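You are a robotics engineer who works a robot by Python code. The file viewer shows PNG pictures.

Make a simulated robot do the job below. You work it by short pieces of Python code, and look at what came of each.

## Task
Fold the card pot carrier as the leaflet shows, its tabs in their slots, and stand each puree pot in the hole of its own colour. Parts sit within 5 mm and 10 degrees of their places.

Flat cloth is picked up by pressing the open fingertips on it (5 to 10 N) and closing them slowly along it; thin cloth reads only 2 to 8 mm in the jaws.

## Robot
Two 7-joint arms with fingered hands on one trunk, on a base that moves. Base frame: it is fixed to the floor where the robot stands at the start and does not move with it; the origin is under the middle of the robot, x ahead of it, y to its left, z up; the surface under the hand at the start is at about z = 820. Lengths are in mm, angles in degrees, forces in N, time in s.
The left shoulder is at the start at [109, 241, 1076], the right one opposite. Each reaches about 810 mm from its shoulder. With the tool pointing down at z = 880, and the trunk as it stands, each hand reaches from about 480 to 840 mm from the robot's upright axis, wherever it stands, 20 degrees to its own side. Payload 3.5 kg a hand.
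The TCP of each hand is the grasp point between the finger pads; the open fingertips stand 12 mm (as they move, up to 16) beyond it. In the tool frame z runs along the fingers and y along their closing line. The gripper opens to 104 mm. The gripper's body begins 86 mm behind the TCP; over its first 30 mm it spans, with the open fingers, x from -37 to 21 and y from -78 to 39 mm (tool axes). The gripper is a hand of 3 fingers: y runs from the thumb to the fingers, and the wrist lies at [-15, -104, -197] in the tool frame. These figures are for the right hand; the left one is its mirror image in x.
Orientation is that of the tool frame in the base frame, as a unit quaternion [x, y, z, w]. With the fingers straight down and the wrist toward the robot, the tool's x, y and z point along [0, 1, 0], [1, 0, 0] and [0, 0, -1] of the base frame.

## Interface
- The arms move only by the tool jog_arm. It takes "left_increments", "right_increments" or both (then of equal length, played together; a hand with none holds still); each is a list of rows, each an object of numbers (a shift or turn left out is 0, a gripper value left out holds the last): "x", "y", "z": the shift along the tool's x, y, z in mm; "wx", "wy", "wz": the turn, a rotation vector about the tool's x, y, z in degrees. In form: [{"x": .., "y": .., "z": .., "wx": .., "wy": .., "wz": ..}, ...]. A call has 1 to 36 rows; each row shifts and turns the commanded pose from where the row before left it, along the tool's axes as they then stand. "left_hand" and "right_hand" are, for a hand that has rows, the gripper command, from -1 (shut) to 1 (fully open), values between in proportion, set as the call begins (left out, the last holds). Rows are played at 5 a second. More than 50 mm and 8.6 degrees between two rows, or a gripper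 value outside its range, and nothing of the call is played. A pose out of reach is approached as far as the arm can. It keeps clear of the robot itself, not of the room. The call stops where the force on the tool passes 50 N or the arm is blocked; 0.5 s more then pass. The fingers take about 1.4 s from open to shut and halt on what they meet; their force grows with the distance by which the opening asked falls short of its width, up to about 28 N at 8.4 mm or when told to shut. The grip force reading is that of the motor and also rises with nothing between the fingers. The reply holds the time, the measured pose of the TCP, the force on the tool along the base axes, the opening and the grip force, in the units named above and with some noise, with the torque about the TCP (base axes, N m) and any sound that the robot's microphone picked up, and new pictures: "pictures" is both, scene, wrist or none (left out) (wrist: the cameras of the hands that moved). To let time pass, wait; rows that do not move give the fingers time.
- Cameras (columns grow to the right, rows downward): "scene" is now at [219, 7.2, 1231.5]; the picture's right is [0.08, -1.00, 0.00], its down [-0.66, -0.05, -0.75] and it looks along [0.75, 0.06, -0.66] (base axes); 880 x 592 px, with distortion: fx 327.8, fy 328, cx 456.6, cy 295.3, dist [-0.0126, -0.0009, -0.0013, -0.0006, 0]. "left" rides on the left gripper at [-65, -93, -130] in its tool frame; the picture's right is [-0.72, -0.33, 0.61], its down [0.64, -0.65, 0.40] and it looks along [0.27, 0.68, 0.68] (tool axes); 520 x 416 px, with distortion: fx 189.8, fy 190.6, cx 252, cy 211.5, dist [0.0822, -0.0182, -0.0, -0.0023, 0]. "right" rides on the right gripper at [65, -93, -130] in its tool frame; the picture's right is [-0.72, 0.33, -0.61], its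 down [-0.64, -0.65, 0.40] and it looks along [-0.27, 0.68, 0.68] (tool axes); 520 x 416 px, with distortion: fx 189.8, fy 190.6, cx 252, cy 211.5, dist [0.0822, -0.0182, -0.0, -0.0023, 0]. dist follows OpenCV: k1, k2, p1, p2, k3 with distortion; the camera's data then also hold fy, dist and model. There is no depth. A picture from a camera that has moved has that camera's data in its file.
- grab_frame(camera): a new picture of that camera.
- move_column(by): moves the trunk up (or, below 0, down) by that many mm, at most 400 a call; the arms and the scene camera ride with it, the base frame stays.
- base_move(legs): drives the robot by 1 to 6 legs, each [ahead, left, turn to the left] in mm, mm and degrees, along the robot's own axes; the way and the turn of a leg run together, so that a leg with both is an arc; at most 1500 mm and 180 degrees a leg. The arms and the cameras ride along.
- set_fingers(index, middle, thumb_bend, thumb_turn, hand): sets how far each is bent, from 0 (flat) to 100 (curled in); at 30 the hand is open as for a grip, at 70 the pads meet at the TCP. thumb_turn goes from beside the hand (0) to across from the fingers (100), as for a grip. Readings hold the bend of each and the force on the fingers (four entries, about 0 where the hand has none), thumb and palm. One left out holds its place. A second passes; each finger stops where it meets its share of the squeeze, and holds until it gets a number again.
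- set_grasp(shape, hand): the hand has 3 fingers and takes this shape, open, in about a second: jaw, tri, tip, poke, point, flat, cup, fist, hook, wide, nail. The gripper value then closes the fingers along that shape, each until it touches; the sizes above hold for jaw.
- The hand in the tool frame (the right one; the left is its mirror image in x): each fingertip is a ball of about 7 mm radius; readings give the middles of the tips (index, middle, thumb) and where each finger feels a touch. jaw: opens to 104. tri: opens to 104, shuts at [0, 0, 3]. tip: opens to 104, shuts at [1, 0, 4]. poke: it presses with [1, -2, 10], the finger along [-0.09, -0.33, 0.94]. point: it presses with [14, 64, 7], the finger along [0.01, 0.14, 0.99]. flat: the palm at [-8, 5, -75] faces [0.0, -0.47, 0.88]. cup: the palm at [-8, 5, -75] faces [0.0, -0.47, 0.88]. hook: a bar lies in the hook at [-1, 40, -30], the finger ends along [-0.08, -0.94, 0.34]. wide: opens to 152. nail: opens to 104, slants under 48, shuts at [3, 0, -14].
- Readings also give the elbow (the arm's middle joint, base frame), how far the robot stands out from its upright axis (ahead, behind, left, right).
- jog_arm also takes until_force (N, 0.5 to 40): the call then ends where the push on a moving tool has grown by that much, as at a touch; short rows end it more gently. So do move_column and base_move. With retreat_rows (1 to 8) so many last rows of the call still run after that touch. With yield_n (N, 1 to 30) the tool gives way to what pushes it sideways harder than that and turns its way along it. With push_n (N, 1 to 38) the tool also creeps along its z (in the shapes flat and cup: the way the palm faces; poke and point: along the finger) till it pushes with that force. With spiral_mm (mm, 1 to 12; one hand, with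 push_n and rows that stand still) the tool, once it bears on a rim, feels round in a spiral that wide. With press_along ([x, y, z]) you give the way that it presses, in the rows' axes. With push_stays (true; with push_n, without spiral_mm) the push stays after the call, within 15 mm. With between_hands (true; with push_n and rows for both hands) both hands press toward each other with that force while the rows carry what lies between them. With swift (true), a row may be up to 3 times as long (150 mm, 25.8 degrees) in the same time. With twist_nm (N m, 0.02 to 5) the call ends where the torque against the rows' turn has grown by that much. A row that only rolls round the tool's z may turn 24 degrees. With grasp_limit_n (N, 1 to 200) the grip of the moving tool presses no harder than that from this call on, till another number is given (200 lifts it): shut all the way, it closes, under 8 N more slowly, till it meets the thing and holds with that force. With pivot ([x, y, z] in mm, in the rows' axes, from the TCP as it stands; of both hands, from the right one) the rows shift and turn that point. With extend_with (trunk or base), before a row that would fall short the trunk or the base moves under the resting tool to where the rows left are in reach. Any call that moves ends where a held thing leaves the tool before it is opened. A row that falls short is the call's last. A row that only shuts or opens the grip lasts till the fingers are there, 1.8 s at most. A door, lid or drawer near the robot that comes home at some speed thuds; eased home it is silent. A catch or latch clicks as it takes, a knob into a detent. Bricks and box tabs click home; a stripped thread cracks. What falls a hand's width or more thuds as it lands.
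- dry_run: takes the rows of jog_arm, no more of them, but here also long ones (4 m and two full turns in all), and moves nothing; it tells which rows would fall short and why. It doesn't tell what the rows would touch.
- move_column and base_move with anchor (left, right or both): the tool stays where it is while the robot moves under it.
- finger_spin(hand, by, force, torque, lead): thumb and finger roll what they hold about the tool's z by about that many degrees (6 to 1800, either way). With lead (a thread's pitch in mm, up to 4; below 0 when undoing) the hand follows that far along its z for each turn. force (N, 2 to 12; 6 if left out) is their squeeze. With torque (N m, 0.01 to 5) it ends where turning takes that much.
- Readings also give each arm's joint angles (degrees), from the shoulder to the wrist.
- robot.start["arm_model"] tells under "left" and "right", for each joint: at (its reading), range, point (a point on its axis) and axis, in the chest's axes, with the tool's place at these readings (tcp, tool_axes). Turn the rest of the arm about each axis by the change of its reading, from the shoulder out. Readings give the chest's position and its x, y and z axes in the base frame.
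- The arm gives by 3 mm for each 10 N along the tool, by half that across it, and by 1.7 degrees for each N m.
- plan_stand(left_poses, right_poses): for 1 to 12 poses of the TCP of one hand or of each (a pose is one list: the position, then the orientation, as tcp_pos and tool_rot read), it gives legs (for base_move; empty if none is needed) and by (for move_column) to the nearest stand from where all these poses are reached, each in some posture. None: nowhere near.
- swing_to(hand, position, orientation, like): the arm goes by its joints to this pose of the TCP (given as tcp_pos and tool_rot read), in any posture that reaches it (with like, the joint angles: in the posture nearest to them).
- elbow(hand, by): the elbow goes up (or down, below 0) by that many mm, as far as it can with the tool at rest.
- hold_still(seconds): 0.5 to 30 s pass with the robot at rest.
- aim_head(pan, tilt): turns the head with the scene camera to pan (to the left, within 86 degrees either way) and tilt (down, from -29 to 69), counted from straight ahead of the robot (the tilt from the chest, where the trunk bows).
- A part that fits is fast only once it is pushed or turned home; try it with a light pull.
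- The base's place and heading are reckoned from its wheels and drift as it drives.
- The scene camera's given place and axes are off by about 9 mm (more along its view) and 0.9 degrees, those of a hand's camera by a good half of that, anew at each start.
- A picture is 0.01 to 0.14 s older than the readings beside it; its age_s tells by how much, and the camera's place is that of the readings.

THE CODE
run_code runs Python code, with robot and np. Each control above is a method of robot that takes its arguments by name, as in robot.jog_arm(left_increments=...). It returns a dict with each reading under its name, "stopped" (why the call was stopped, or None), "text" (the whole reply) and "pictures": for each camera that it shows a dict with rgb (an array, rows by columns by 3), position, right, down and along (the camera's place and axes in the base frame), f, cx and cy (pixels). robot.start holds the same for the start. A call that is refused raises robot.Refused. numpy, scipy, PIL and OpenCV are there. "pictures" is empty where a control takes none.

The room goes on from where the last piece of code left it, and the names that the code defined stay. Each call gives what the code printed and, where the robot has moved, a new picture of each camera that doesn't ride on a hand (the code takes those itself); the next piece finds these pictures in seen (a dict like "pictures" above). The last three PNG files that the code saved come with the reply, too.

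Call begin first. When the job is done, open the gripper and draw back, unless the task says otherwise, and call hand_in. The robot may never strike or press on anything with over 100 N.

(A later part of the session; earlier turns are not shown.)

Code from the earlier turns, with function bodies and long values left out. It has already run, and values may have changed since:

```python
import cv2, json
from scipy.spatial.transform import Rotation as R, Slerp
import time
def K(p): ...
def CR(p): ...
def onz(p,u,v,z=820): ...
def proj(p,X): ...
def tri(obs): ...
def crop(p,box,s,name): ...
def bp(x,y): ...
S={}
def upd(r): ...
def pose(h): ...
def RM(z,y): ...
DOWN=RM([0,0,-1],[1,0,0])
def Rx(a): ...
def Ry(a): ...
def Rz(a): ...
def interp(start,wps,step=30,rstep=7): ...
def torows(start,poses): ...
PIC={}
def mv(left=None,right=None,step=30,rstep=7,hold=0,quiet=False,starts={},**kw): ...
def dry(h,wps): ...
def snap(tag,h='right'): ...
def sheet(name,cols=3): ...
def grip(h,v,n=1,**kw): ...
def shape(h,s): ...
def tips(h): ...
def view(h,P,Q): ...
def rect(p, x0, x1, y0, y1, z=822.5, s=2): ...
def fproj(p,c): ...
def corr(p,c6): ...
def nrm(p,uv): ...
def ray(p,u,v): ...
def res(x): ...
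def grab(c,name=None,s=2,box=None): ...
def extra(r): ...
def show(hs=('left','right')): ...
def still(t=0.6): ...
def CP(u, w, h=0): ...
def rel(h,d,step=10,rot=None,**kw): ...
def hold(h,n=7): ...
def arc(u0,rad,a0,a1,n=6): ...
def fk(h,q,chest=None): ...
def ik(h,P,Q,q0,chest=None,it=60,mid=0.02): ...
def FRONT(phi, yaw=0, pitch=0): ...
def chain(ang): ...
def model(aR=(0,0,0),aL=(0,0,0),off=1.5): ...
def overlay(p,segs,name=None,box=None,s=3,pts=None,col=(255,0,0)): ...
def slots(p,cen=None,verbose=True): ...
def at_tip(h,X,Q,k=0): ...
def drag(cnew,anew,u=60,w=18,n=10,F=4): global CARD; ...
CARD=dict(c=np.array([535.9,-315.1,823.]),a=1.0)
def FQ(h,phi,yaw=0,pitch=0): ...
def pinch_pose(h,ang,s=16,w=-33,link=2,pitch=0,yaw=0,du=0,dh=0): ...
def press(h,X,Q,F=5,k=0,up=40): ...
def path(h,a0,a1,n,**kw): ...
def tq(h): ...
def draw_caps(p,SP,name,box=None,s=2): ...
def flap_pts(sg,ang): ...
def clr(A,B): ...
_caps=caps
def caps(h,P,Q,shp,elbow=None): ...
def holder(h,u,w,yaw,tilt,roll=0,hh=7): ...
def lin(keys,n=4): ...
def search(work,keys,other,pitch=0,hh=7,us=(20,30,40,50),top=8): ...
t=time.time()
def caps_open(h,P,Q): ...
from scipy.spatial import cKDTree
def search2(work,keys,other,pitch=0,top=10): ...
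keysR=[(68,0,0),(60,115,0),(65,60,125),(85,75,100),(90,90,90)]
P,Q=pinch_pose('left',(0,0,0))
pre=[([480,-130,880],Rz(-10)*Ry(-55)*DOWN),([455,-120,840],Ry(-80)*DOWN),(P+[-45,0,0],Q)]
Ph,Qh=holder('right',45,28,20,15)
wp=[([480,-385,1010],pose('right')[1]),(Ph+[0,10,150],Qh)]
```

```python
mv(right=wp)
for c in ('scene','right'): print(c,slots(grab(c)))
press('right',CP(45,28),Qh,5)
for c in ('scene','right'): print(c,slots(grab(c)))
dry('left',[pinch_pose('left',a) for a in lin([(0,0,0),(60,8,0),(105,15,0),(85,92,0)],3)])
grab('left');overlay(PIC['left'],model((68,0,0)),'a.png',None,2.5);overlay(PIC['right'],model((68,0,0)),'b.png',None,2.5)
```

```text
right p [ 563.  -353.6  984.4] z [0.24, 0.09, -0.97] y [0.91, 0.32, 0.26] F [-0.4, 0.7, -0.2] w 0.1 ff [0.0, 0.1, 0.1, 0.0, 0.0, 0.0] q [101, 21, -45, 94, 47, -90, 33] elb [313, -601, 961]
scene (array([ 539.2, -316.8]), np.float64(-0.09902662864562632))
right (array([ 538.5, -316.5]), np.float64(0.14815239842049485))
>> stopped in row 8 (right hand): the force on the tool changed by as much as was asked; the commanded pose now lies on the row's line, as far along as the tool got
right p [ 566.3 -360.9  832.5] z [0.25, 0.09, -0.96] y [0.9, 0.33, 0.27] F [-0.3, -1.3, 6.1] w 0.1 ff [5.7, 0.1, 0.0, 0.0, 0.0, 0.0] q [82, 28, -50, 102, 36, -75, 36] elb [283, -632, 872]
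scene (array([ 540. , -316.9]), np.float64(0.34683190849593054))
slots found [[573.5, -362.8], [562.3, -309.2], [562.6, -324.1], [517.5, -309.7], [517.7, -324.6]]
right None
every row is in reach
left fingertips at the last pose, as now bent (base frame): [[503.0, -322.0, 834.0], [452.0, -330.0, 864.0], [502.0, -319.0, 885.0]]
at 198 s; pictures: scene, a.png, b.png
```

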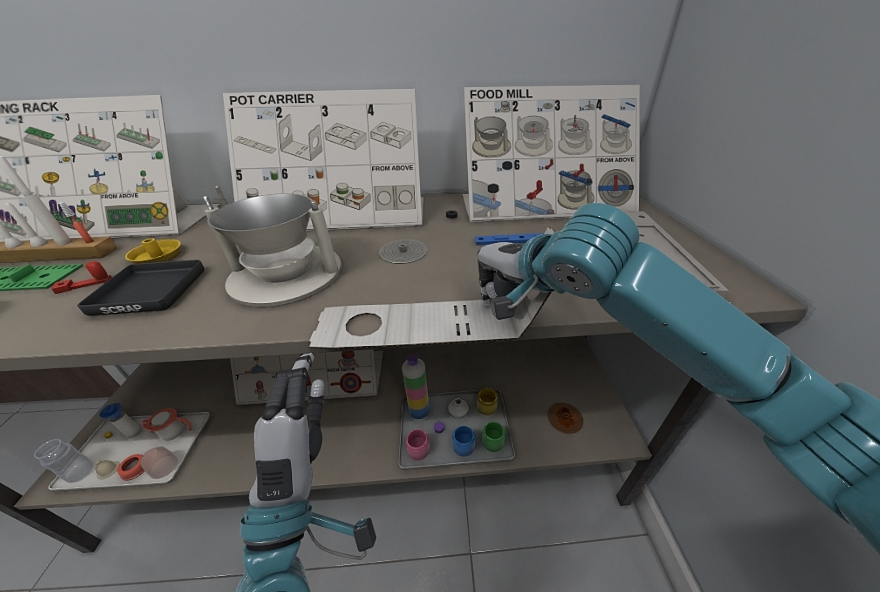

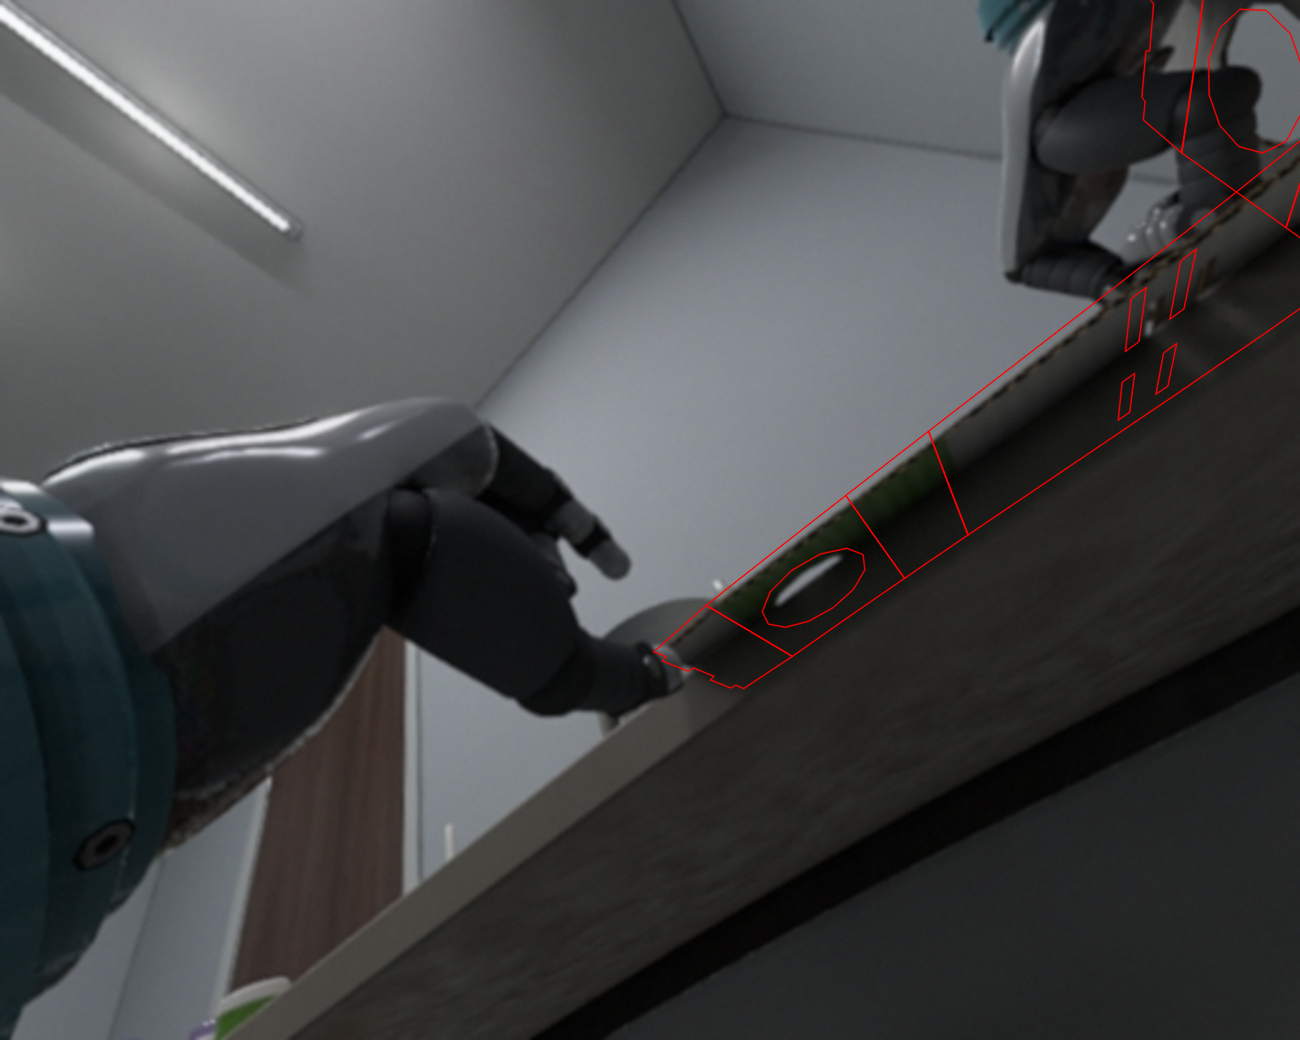

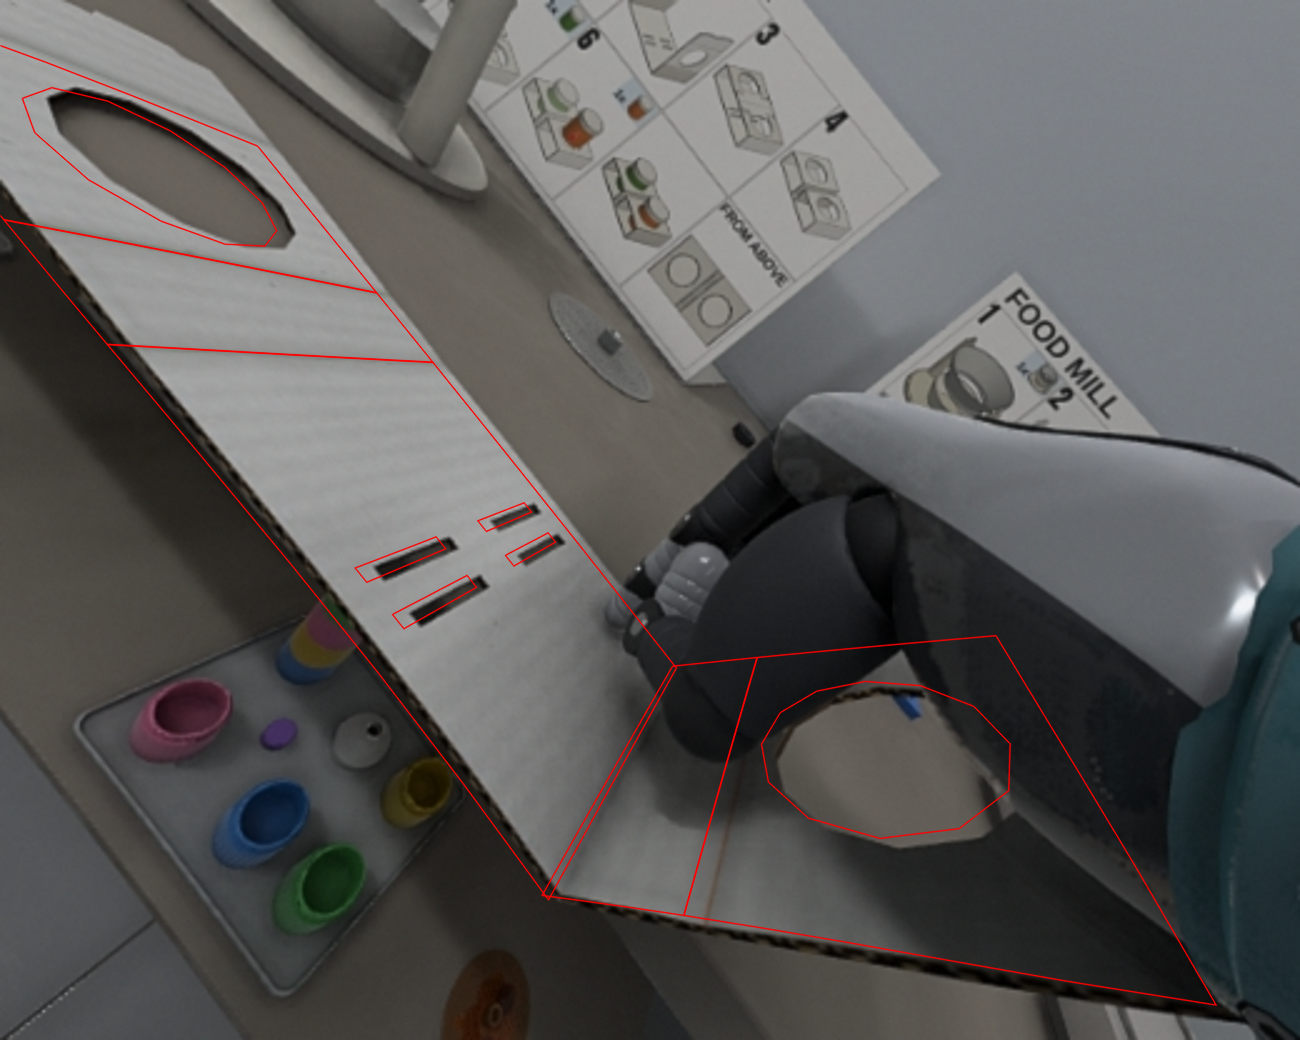

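```python
def slots(p,cen=None,verbose=False):
    cen=CARD['c'] if cen is None else cen
    x1=cen[0]+70;y1=cen[1]+50
    a=rect(p,x1-140,x1,y1-100,y1,z=823.3,s=4); g=cv2.cvtColor(a,cv2.COLOR_RGB2GRAY).astype('f4')
    bg=cv2.morphologyEx(cv2.GaussianBlur(g,(0,0),2),cv2.MORPH_CLOSE,np.ones((41,41)))
    m=(g<bg*0.75).astype('u1'); n,lab,st,ce=cv2.connectedComponentsWithStats(m)
    sl=np.array([(x1-ce[k][1]/4,y1-ce[k][0]/4) for k in range(1,n) if 88<st[k,3]<125 and 10<st[k,2]<40 and st[k,4]>1000]).reshape(-1,2)
    T=np.array([(sw*22.05,su*7.3) for sw in(1,-1) for su in (1,-1)]);best=None
    for s_ in sl:
        for t_ in T:
            c=s_-Rz(CARD['a']).apply([*t_,0])[:2]
            if np.linalg.norm(c-cen[:2])>25: continue
            D=np.linalg.norm((c+Rz(CARD['a']).apply(np.c_[T,np.zeros(4)])[:,:2])[:,None]-sl[None],axis=2);ok=D.min(1)<3.5
            sc=ok.sum()-0.01*np.linalg.norm(c-cen[:2])
            if best is None or sc>best[0]: best=(sc,T[ok],sl[D.argmin(1)[ok]])
    if best is None: return None
    _,A,B=best;a0=A-A.mean(0);b0=B-B.mean(0)
    ang=np.degrees(np.arctan2((a0[:,0]*b0[:,1]-a0[:,1]*b0[:,0]).sum(),(a0*b0).sum())) if np.ptp(A[:,0])>1 else CARD['a']
    c=B.mean(0)-Rz(ang).apply([*A.mean(0),0])[:2]
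    return np.round(c,1),round(float(ang),2),len(A)
print(slots(PIC['right']))
CARD=dict(c=np.array([540,-316.9,823.]),a=0.1)
WL=-36
P,Q=pinch_pose('left',(0,0,0),w=WL)
mv(left=[(P+[-15,0,0],Q)],step=10,hold=1)
mv(left=[(P,Q)],step=3,until_force=4); print(P);print(tips('left'))
grip('left',-1,n=9,grasp_limit_n=12); show('left'); print(tips('left')); still()
mv(left=path('left',(0,0,0),(15,6,0),5,w=WL),quiet=True)
mv(left=path('left',(15,6,0),(60,10,0),11,w=WL)); still()
grab('left');grab('right')
overlay(PIC['left'],model((68,0,0),(60,10,0)),'a.png',None,2.5);overlay(PIC['right'],model((68,0,0),(60,10,0)),'b.png',None,2.5)
```

```text
(array([ 540. , -316.9]), 0.69, 4)
left p [ 483.4 -118.3  821.5] z [1.0, 0.0, -0.0] y [0.0, -0.0, 1.0] F [0.1, -0.6, -0.7] w 35.7 ff [0.0, 0.0, 0.0, 0.0, 0.1, 0.1] q [23, 21, -34, 109, -117, -45, 120] elb [60, 61, 705]
left p [ 500.9 -122.2  820. ] z [1.0, 0.0, 0.0] y [0.0, 0.0, 1.0] F [0.1, 0.9, 0.7] w 35.7 ff [0.1, 0.0, 0.0, 0.1, 0.0, 0.1] q [26, 20, -34, 105, -117, -45, 121] elb [75, 56, 705]
[ 500.  -120.   821.5]
[[ 505.1 -122.   845.6]
 [ 454.5 -112.9  816. ]
 [ 503.6 -121.4  794.1]]
left p [ 501.  -122.1  820. ] z [1.0, 0.0, -0.0] y [0.0, 0.0, 1.0] F [-0.3, 0.5, 0.5] w 0.0 ff [12.0, 0.0, 0.1, 0.1, 11.1, 0.1] q [26, 20, -34, 106, -117, -45, 121] elb [75, 56, 705]
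[[ 504.8 -123.2  827. ]
 [ 443.2 -112.7  817.8]
 [ 504.4 -122.   815.3]]
meanF L [0.12, 0.38, 1.09] R [1.45, 0.6, 4.61] touch [[-1.4, 2.7, 4.0], None, [-0.5, -0.1, 2.8]] [[6.9, -8.1, 6.9], None, None]
left p [ 499.7 -192.4  932.1] z [1.0, 0.0, -0.0] y [0.0, -0.94, 0.35] F [0.1, 0.8, -0.5] w 0.0 ff [11.2, 0.0, 0.0, 0.1, 11.8, 0.0] q [33, 0, -13, 131, -149, 44, 90] elb [118, -39, 702]
meanF L [-0.31, 0.42, -0.78] R [-0.33, -0.56, 4.03] touch [[-1.1, 2.9, 3.8], None, [-0.4, -0.2, 2.7]] [[6.1, -5.5, 7.6], None, None]
at 210 s; pictures: scene, a.png, b.png
```

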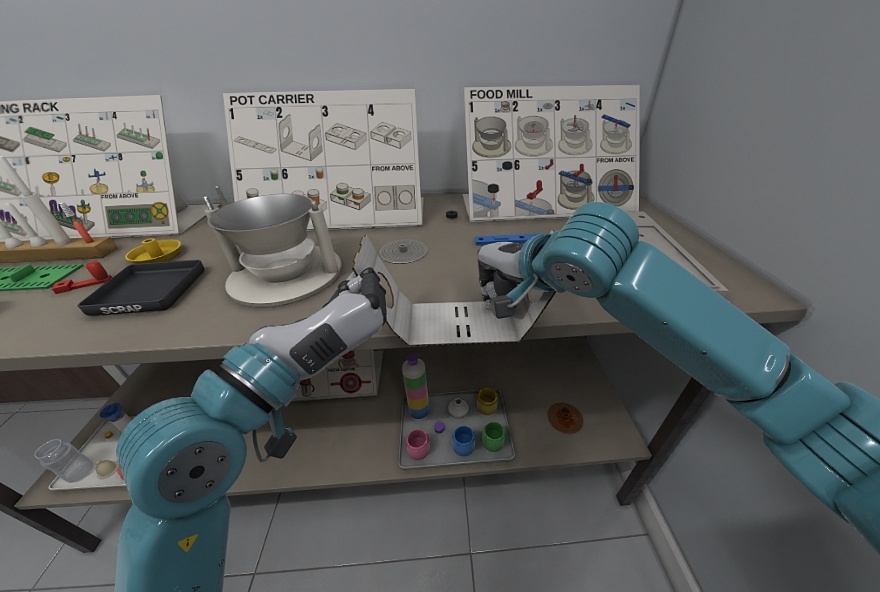

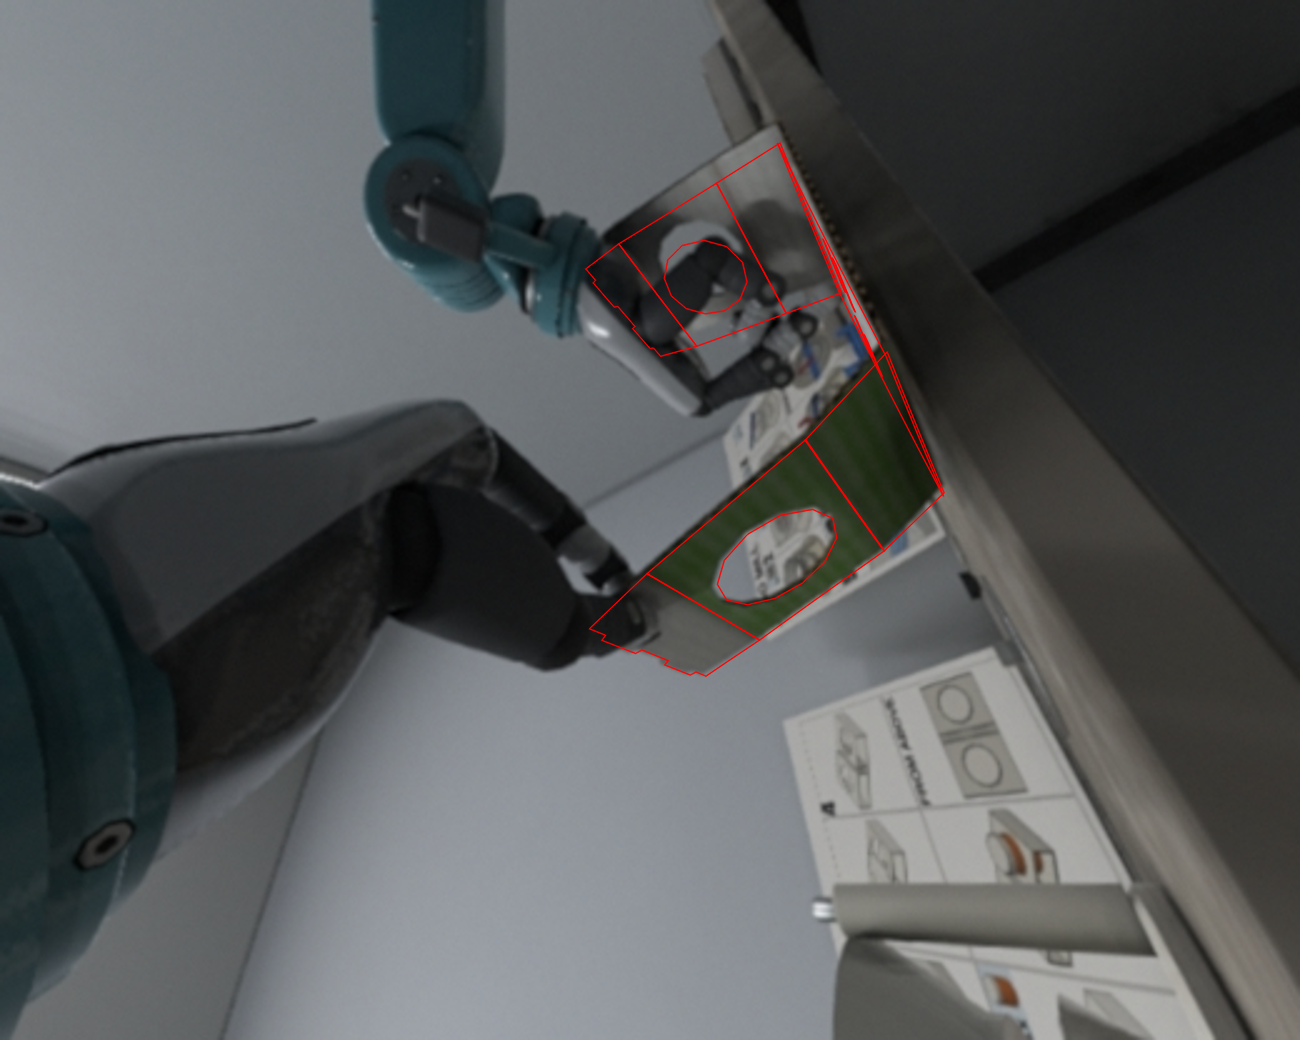

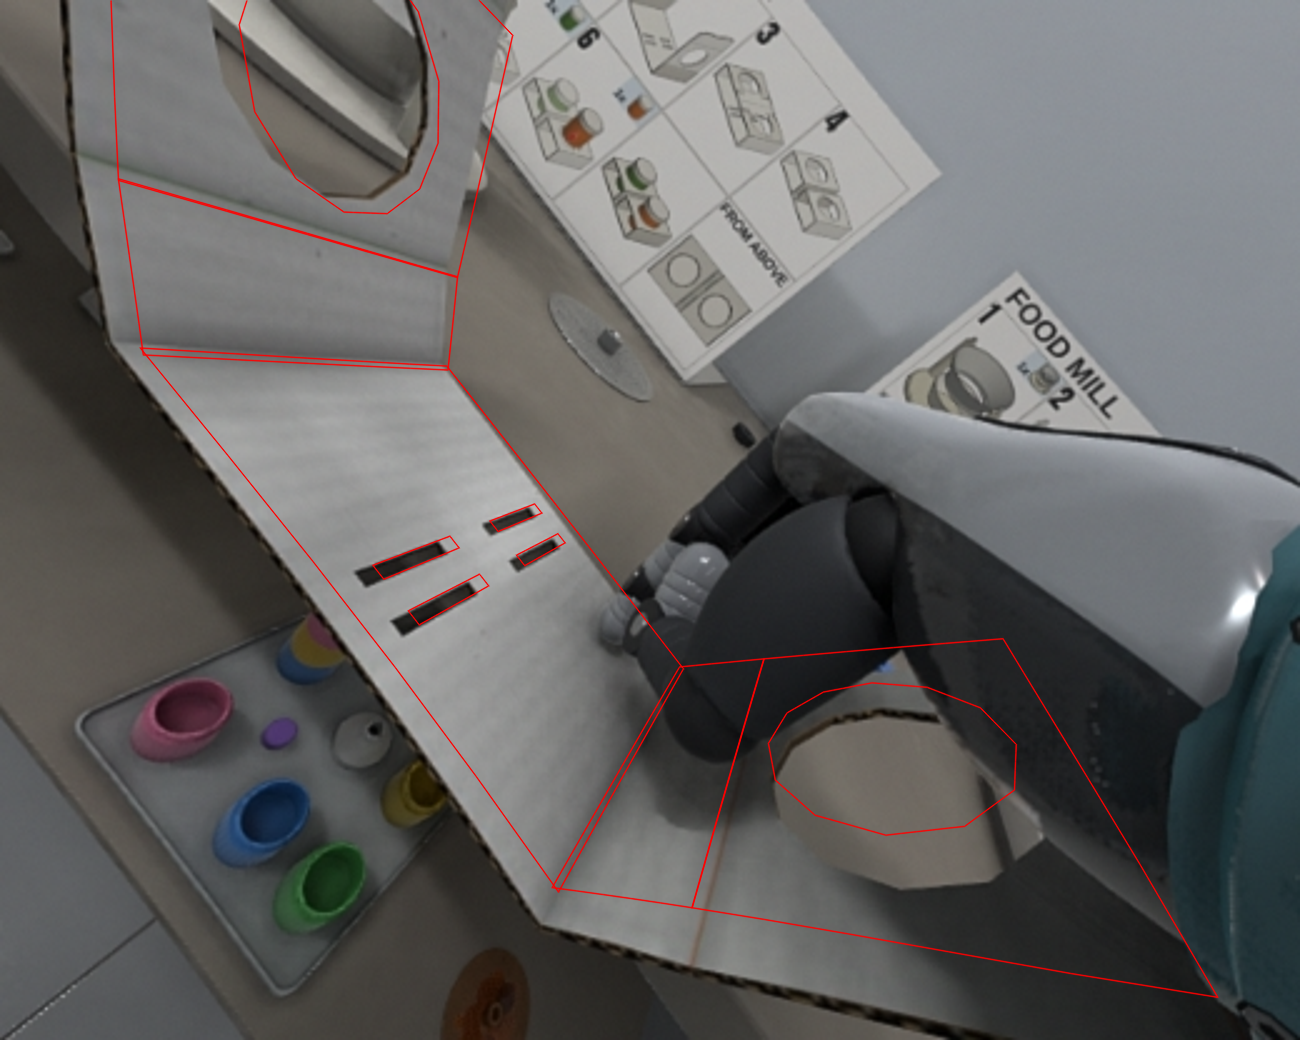

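```python
for c in ('scene','right'): print(c,slots(grab(c)))
show(); print(tips('right'),tips('left'))
overlay(PIC['scene'],model((68,0,0),(60,10,0)),'a.png',(320,200,600,380),5,pts=np.vstack([tips('left'),tips('right')]))
```

```text
scene (array([ 536.4, -317.3]), -0.68, 4)
right (array([ 535. , -317.4]), -0.37, 4)
left p [ 499.  -192.   932.1] z [1.0, 0.0, -0.0] y [0.0, -0.94, 0.35] F [0.5, 0.8, -1.6] w 0.0 ff [11.1, 0.1, 0.0, 0.0, 11.8, 0.0] q [33, 0, -13, 131, -149, 44, 90] elb [122, -37, 702]
right p [ 565.7 -360.3  832.8] z [0.25, 0.09, -0.96] y [0.9, 0.33, 0.27] F [0.3, -1.0, 5.2] w 0.1 ff [4.8, 0.0, 0.1, 0.0, 0.1, 0.0] q [82, 28, -50, 102, 36, -75, 35] elb [279, -632, 871]
[[ 558.7 -360.7  831.5]
 [ 554.6 -374.4  876.5]
 [ 550.6 -359.2  871.3]] [[ 502.7 -199.   932.2]
 [ 440.2 -187.1  940. ]
 [ 502.4 -187.5  930.6]]
at 210 s; pictures: a.png
```

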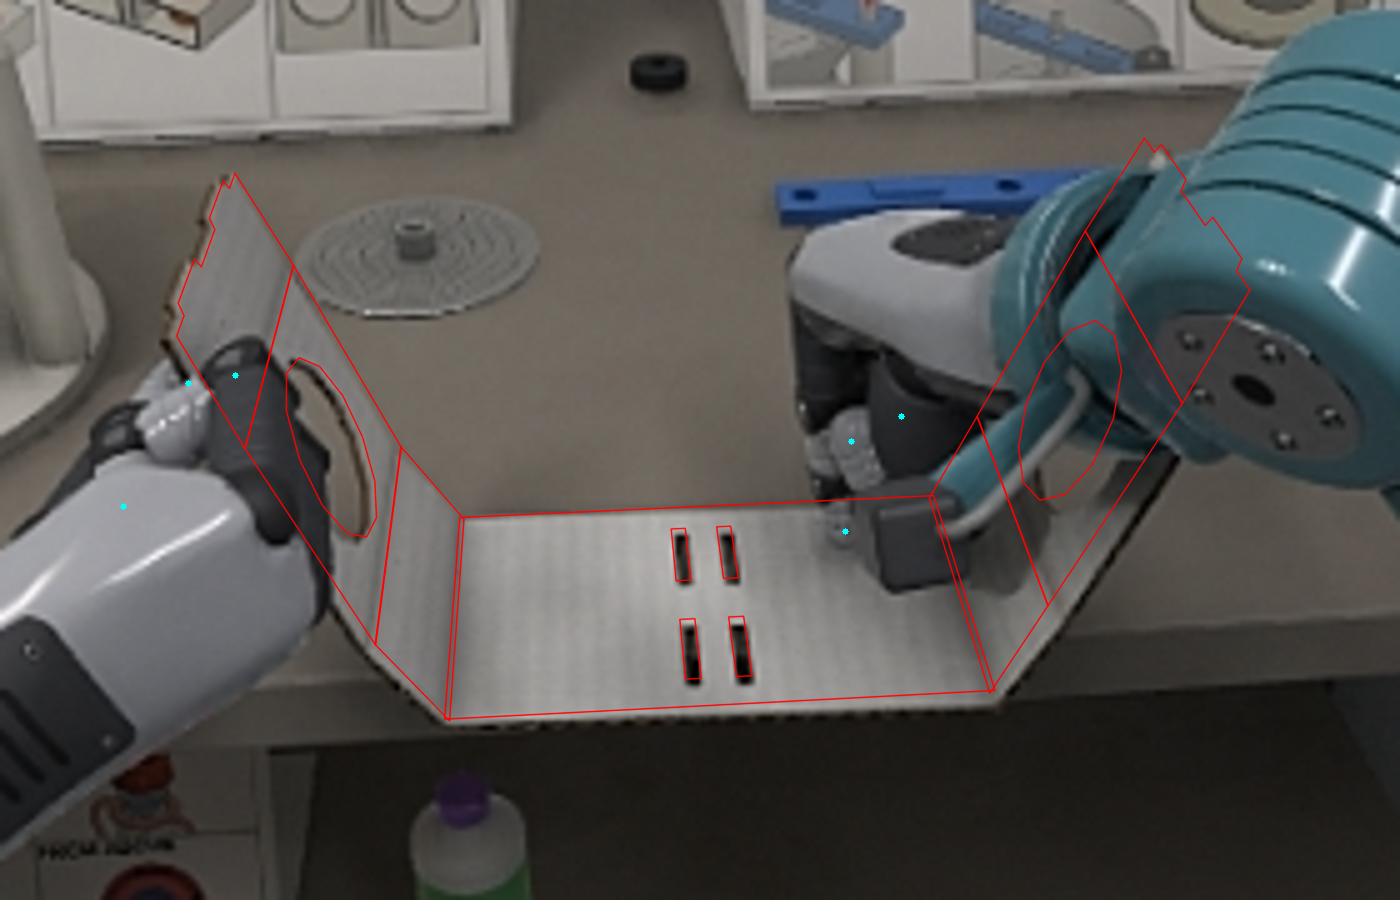

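```python
CARD=dict(c=np.array([535.7,-317.4,823.]),a=-0.5); WL=-34
def check(work,keys,**kw):
    h='left' if work=='right' else 'right';sg=1 if work=='right' else -1
    Hh=caps(h,*pose(h),'poke',S[h+'_elbow'])
    print([(np.round(a).astype(int).tolist(),clr(Hh,caps(work,*pinch_pose(work,a,**kw),'tip')),clr(Hh,flap_pts(sg,a))) for a in lin(keys,3)])
check('left',[(60,10,0),(110,15,0),(80,92,0)],w=WL)
dry('left',[pinch_pose('left',a,w=WL) for a in lin([(60,10,0),(110,15,0),(80,92,0)],3)])
mv(left=path('left',(60,10,0),(108,15,0),12,w=WL)); still()
for c in ('scene','right'): print(c,slots(grab(c)))
grab('left');overlay(PIC['left'],model((68,0,0),(108,15,0)),'a.png',None,2.5)
```

```text
[([60, 10, 0], 81, 108), ([77, 12, 0], 47, 100), ([93, 13, 0], 8, 66), ([110, 15, 0], -16, 24), ([100, 41, 0], -5, 3), ([90, 66, 0], 3, 1), ([80, 92, 0], -2, 4)]
left hand would fall short: row 3, 4, 5 (row 3: joint 5 at its end (1 is at the shoulder); short by 18.0 mm and 8.0 degrees; another posture of the arm reaches the last pose; with extend_with the robot looks for a place from which the rows are in reach)
left fingertips at the last pose, as now bent (base frame): [[502.0, -318.0, 860.0], [439.0, -327.0, 870.0], [501.0, -318.0, 872.0]]
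>> left hand out of reach, approached as far as the arm can: row 7 (row 7: joint 5 at its end (1 is at the shoulder); short by 5.0 mm and 2.0 degrees)
left p [ 499.4 -250.2  939.7] z [1.0, -0.02, -0.0] y [-0.02, -0.99, -0.16] F [0.0, 0.3, 0.3] w 0.0 ff [11.2, 0.0, 0.0, 0.0, 11.6, 0.0] q [49, 2, -27, 129, -164, 67, 90] elb [194, -33, 734]
meanF L [-0.64, 0.29, 0.89] R [0.19, -0.63, 5.08] touch [[-1.0, 3.0, 4.4], None, [-1.6, 0.1, 3.2]] [[5.8, -5.7, 8.2], None, None]
scene (array([ 535.1, -317.7]), -0.35, 4)
right (array([ 536.7, -316.5]), -0.17, 4)
at 212 s; pictures: scene, a.png
```

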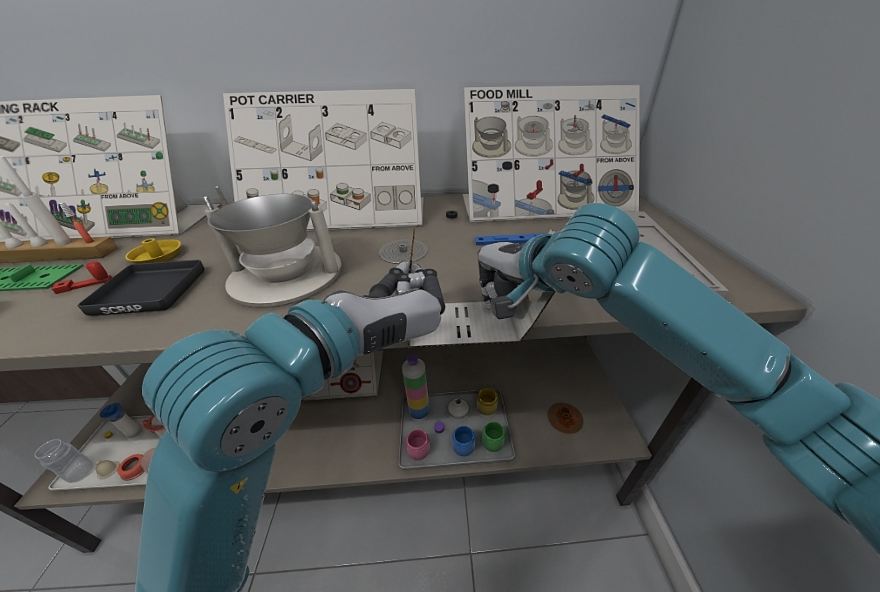

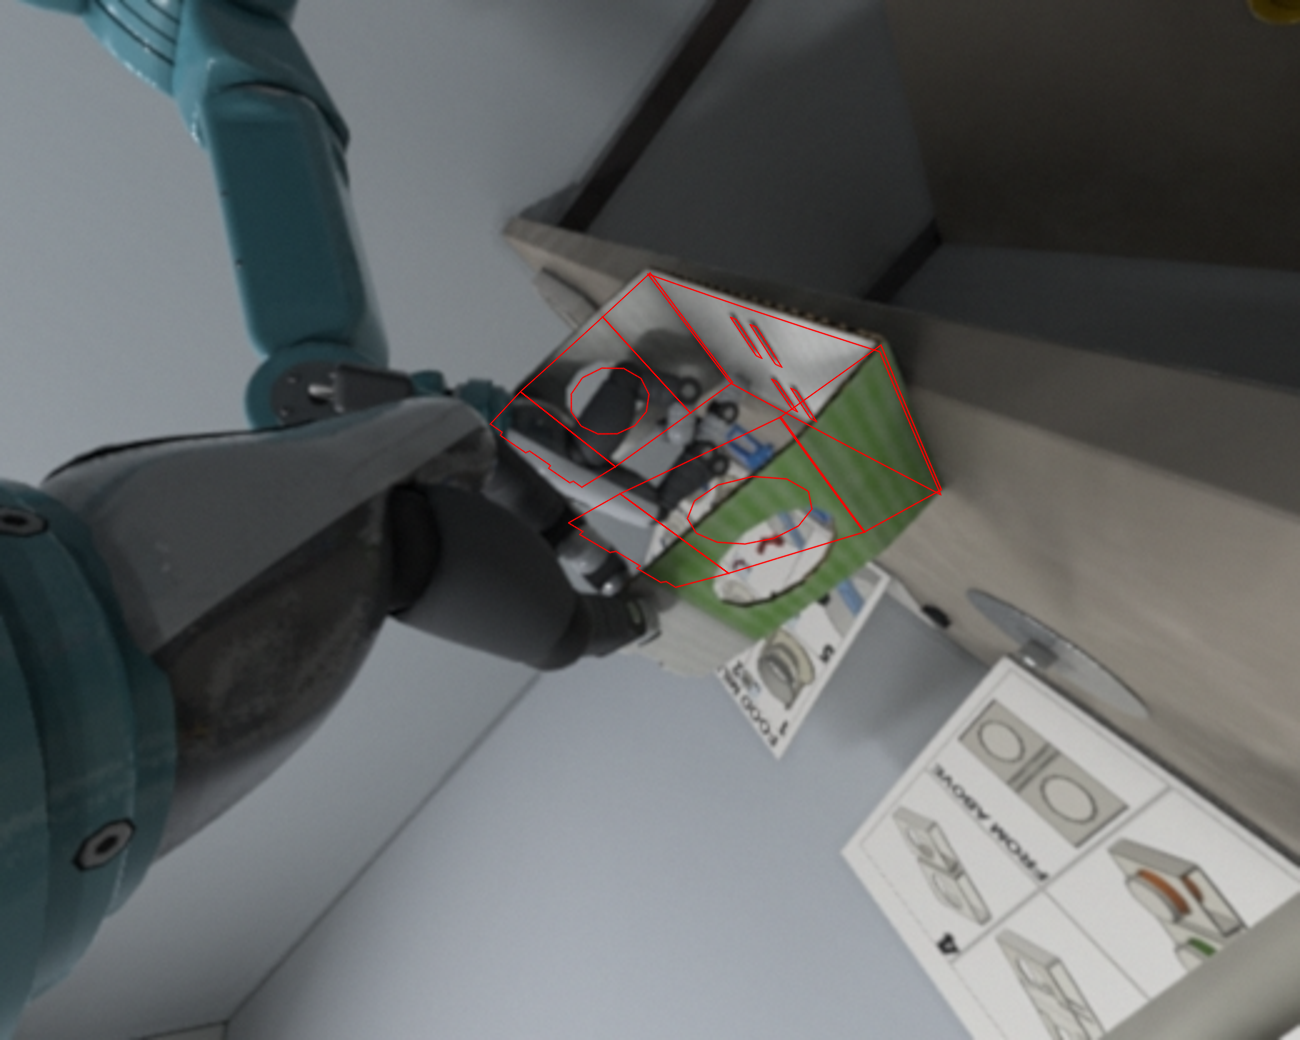

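```python
keysL=[(88,12,0),(108,15,0),(75,95,0)]
W=np.vstack([caps('left',*pinch_pose('left',a,w=WL),'tip') for a in lin(keysL,4)]);F=np.vstack([flap_pts(-1,a) for a in lin(keysL,4)]);O=flap_pts(1,(66,0,0))
for yaw in (20,30,40,50):
  for tilt in (15,25,32):
    print(yaw,tilt,[(roll,clr(Hh,W),clr(Hh,F),clr(Hh,O)) for roll in (-15,0,15) for Hh in [caps('right',*holder('right',43,23,yaw,tilt,roll),'poke')]])
r=upd(robot.elbow(hand='left',by=120)); extra(r); show('left'); still()
dry('left',[pinch_pose('left',a,w=WL) for a in lin(keysL+[(65,60,125),(85,75,100),(90,90,90)],3)[1:]])
```

```text
20 15 [(-15, 20, 19, -32), (0, -17, 4, 5), (15, -30, -15, 26)]
20 25 [(-15, 16, 22, -18), (0, -17, 9, 6), (15, -28, -11, 26)]
20 32 [(-15, 18, 24, -12), (0, -14, 13, 10), (15, -26, -8, 24)]
30 15 [(-15, 41, 18, -32), (0, 5, 4, -10), (15, -28, -14, 25)]
30 25 [(-15, 39, 22, -17), (0, 6, 11, -12), (15, -23, -8, 18)]
30 32 [(-15, 42, 24, -16), (0, 10, 15, -6), (15, -19, -3, 13)]
40 15 [(-15, 62, 16, -25), (0, 27, 3, -23), (15, -5, -12, 8)]
40 25 [(-15, 61, 21, -18), (0, 30, 13, -28), (15, 3, -4, 3)]
40 32 [(-15, 61, 24, -16), (0, 34, 17, -14), (15, 9, 2, 2)]
50 15 [(-15, 61, 13, -20), (0, 44, 4, -29), (15, 19, -11, -7)]
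50 25 [(-15, 61, 17, -15), (0, 44, 13, -22), (15, 22, 0, -15)]
50 32 [(-15, 61, 20, -13), (0, 45, 17, -18), (15, 24, 8, -9)]
>> left hand out of reach, approached as far as the arm can: row 1
left p [ 499.1 -250.   939.9] z [1.0, -0.02, -0.0] y [-0.02, -0.99, -0.16] F [0.1, -0.1, -0.5] w 0.1 ff [11.2, 0.1, 0.1, 0.0, 11.7, 0.1] q [49, 2, -27, 129, -164, 67, 90] elb [194, -33, 734]
meanF L [0.17, 0.5, -0.53] R [-0.29, -0.65, 5.04] touch [[-0.9, 2.7, 4.4], None, [-1.4, -0.5, 2.8]] [[6.0, -1.1, 9.4], None, None]
left hand would fall short: row 1, 2, 3, 4, 12, 13, 14, 15 (row 1: joint 5 at its end (1 is at the shoulder); short by 18.0 mm and 8.0 degrees; another posture of the arm reaches the last pose; with extend_with the robot looks for a place from which the rows are in reach)
left fingertips at the last pose, as now bent (base frame): [[503.0, -302.0, 840.0], [440.0, -311.0, 830.0], [502.0, -314.0, 840.0]]
at 214 s; pictures: scene
```

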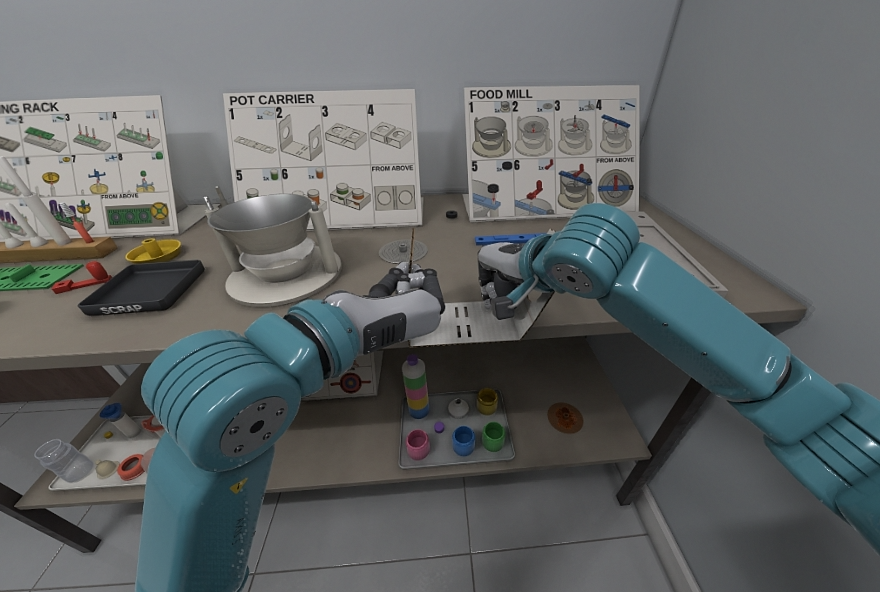

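```python
mv(left=path('left',(88,12,0),(68,4,0),5,w=WL),quiet=True)
grip('left',-0.1,n=6); rel('left',[-45,0,0],step=10,hold=1)
rel('right',[0,0,20],quiet=True)
Ph,Qh=holder('right',42,-4,36,28)
mv(right=[(Ph+[0,0,30],Qh)],step=15,hold=1)
for c in ('scene','right'): print(c,slots(grab(c)))
grab('left')
overlay(PIC['scene'],model((66,0,0),(55,0,0)),'a.png',(320,200,600,380),5);overlay(PIC['left'],model((66,0,0),(55,0,0)),'b.png',None,2.5)
```

```text
left p [ 455.6 -201.8  933.3] z [1.0, -0.01, 0.0] y [-0.01, -0.95, 0.31] F [0.7, 0.1, -0.9] w 45.2 ff [0.0, 0.0, 0.1, 0.0, 0.0, 0.1] q [31, 8, -21, 140, -160, 45, 105] elb [109, 1, 698]
right p [ 530.3 -361.2  861.7] z [0.38, 0.27, -0.88] y [0.72, 0.52, 0.47] F [0.3, 0.9, 0.1] w 0.1 ff [0.0, 0.1, 0.1, 0.0, 0.1, 0.0] q [74, 38, -44, 115, 45, -59, 24] elb [241, -682, 856]
scene (array([ 533.5, -318.2]), -0.39, 4)
right (array([ 535.5, -318.2]), -0.1, 4)
at 222 s; pictures: scene, a.png, b.png
```

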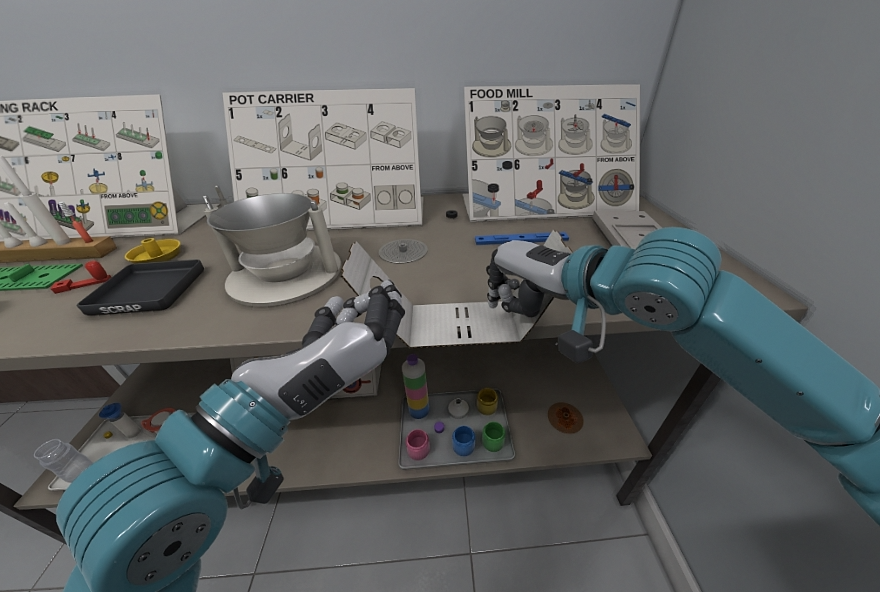

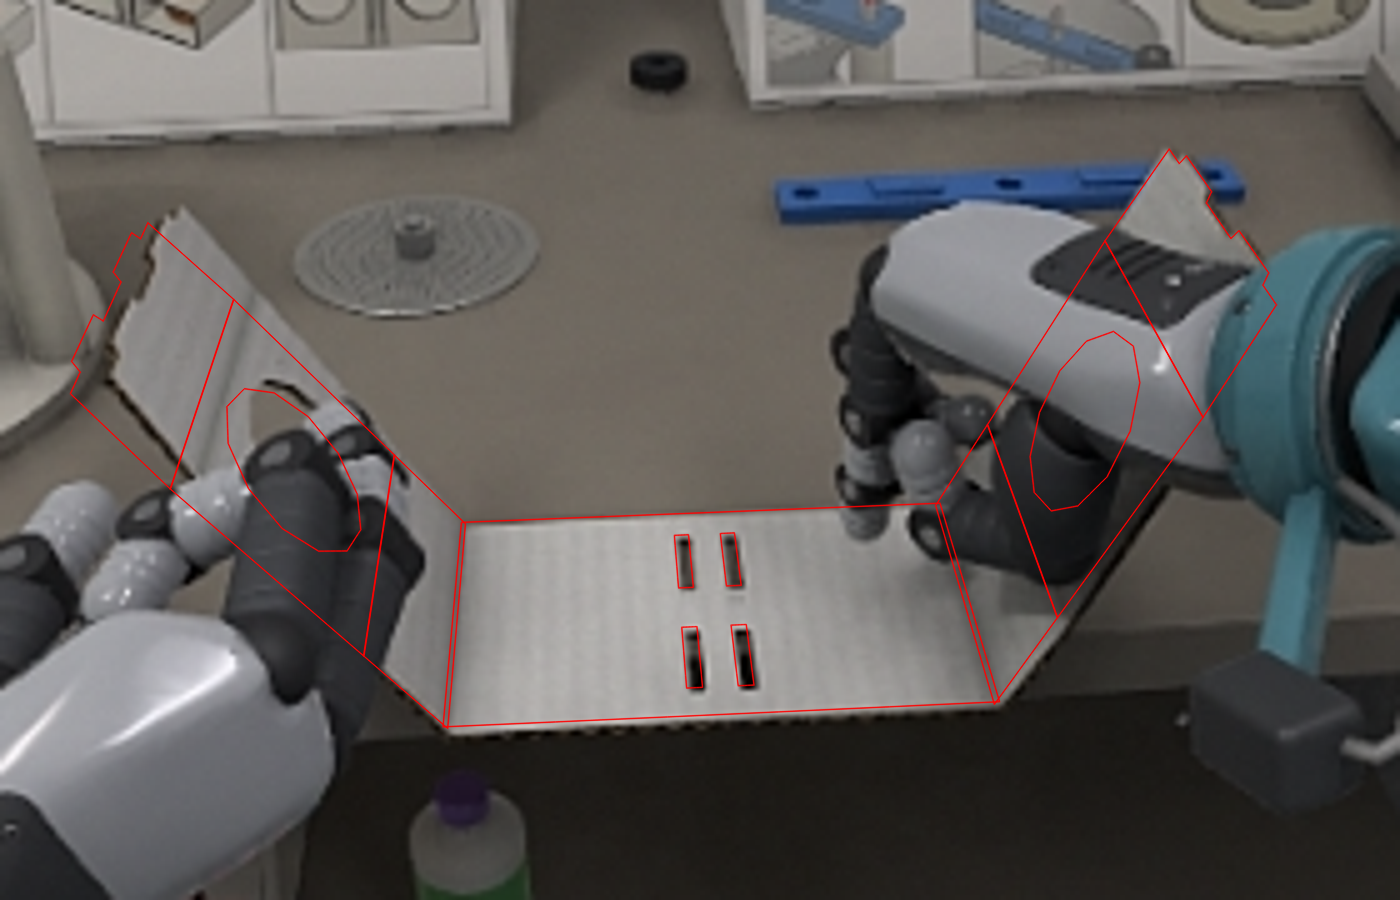

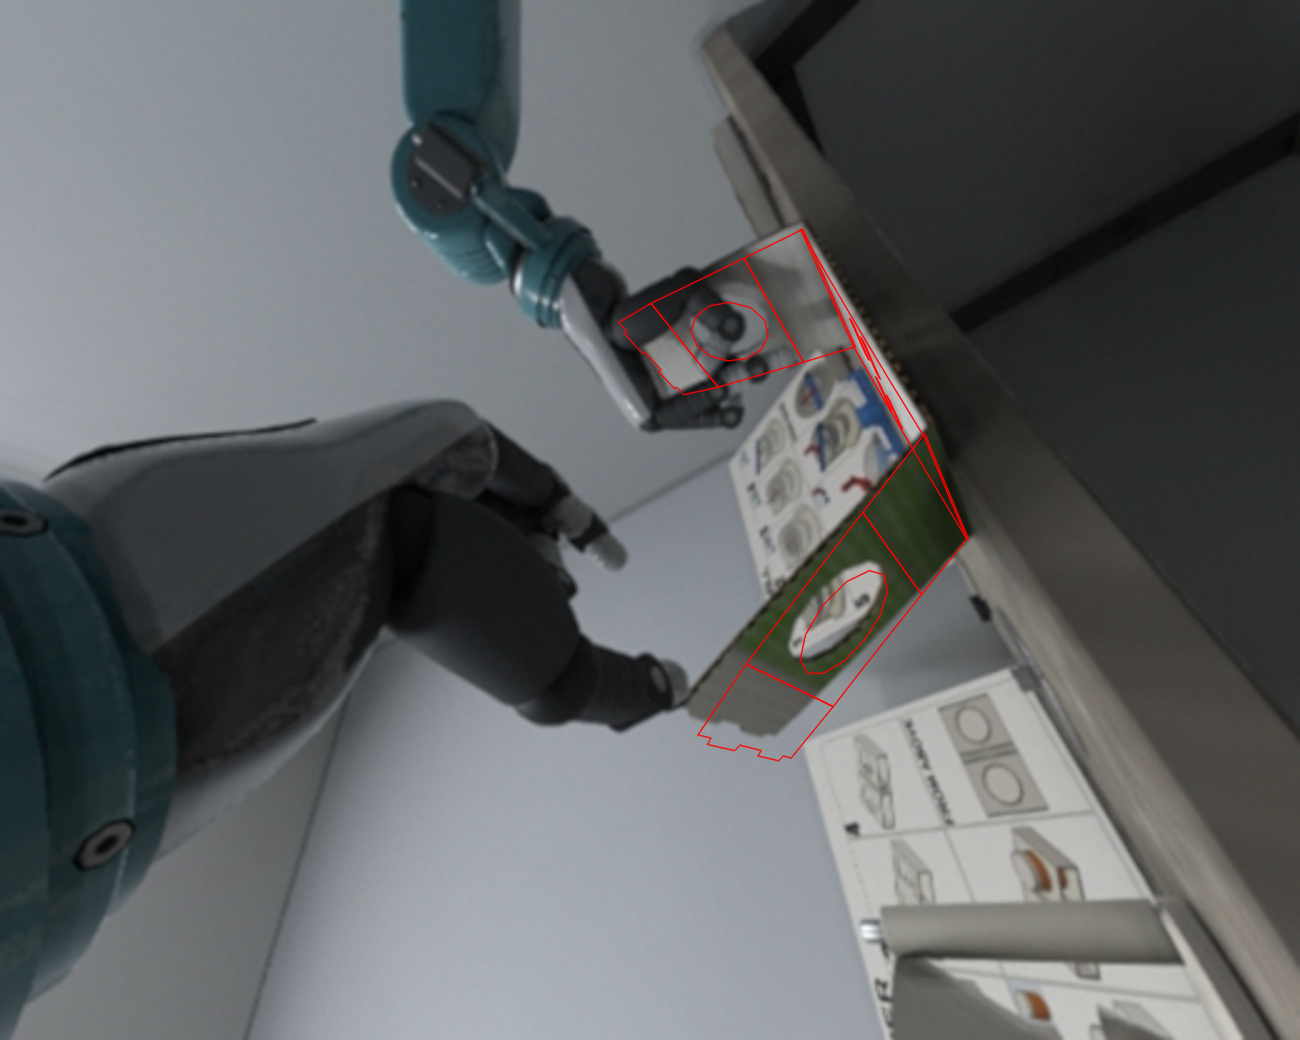

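```python
CARD=dict(c=np.array([534.8,-318.2,823.]),a=-0.3)
press('right',CP(42,0),Qh,5,up=25)
p,q=pose('right')
mv(right=[(p+[16*i/6,0,0],q) for i in range(1,7)],push_n=5,press_along=[float(v) for v in q.inv().apply([0,0,-1.])],push_stays=True)
still()
for c in ('scene','right'): print(c,slots(grab(c),CARD['c']+[16,0,0]))
CARD['c']=CARD['c']+[16,0,0]
P,Q=pinch_pose('left',(58,3,0));P0=P+[-60,40,0]
q0=np.array(S['left_joint angles']);q1,e,pts=ik('left',P0,Q,[55,45,-45,130,-5,-25,0]);print(q1,e,pts[3])
for t in np.linspace(0,1,9):
    p_,M_,pts,_=fk('left',q0+(q1-q0)*t);print(np.round(p_),np.round(pts[3]),clr(caps('left',p_,R.from_matrix(M_),'tip'),flap_pts(-1,(58,3,0))))
q=q1
for a in lin([(58,3,0),(108,15,0),(75,95,0),(65,60,125),(85,75,100),(90,90,90)],2):
    q,e,pts=ik('left',*pinch_pose('left',a),q);print(np.round(a),np.round(q),round(e,1),np.round(pts[3]))
```

```text
>> stopped in row 9 (right hand): the force on the tool changed by as much as was asked; the commanded pose now lies on the row's line, as far along as the tool got
right p [ 534.7 -363.3  829.6] z [0.38, 0.28, -0.88] y [0.71, 0.52, 0.47] F [0.8, 0.0, 6.0] w 0.1 ff [5.4, 0.0, 0.0, 0.1, 0.0, 0.0] q [70, 38, -45, 113, 43, -54, 22] elb [230, -683, 844]
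right p [ 550.3 -364.   831. ] z [0.38, 0.28, -0.88] y [0.71, 0.52, 0.47] F [-2.2, 0.8, 5.9] w 0.1 ff [4.5, 0.0, 0.0, 0.1, 0.0, 0.1] q [72, 37, -45, 109, 45, -53, 20] elb [238, -676, 847]
meanF L [0.23, -0.21, 0.12] R [-1.19, -0.31, 4.05] touch None [[3.1, 2.3, 8.8], None, None]
scene (array([ 549.9, -316.4]), 1.98, 4)
right (array([ 553.1, -314.1]), 2.44, 4)
[ 37.1  45.3 -32.7 139.8 -22.9 -26.7   0.4] 0.014055379475037409 [112.1 173.1 783. ]
[ 453. -201.  934.] [108.   2. 700.] 41
[ 425. -232.  959.] [110.  26. 705.] 84
[ 397. -245.  982.] [113.  49. 711.] 119
[ 379. -242. 1002.] [114.  72. 719.] 140
[ 375. -227. 1015.] [115.  94. 729.] 143
[ 386. -206. 1017.] [116. 115. 740.] 129
[ 408. -184. 1004.] [115. 135. 753.] 100
[ 434. -162.  973.] [114. 155. 767.] 64
[ 455. -141.  925.] [112. 173. 783.] 46
[58  3  0] [ 50.  36. -41. 126. -21. -26.  -3.] 0.0 [171. 130. 778.]
[83.  9.  0.] [ 84.  37. -67. 127.   3. -49. -25.] 0.0 [261. 129. 885.]
[108.  15.   0.] [103.  23. -81. 119.  21. -67. -45.] 0.0 [313.  60. 957.]
[92. 55.  0.] [111.  14. -89. 111.  32. -77. -59.] 0.0 [326.  13. 994.]
[75. 95.  0.] [115.   5. -98. 103.  39. -86. -71.] 0.0 [ 328.  -35. 1012.]
[70. 78. 62.] [ 125.   -8. -108.   92.   53. -100.  -95.] 0.0 [ 314. -100. 1053.]
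[ 65.  60. 125.] [ 130.  -17. -123.   89.   57. -111. -118.] 0.0 [ 297. -140. 1068.]
[ 75.  68. 112.] [ 127.  -22. -125.   82.   56. -112. -122.] 0.0 [ 291. -164. 1050.]
[ 85.  75. 100.] [ 119.  -23. -125.   76.   48. -115. -130.] 6.2 [ 294. -170. 1014.]
[88. 82. 95.] [ 116.  -23. -126.   73.   44. -115. -134.] 18.1 [ 295. -170.  997.]
[90. 90. 90.] [ 112.  -23. -128.   70.   40. -115. -138.] 26.1 [ 295. -169.  979.]
at 229 s; pictures: scene
```

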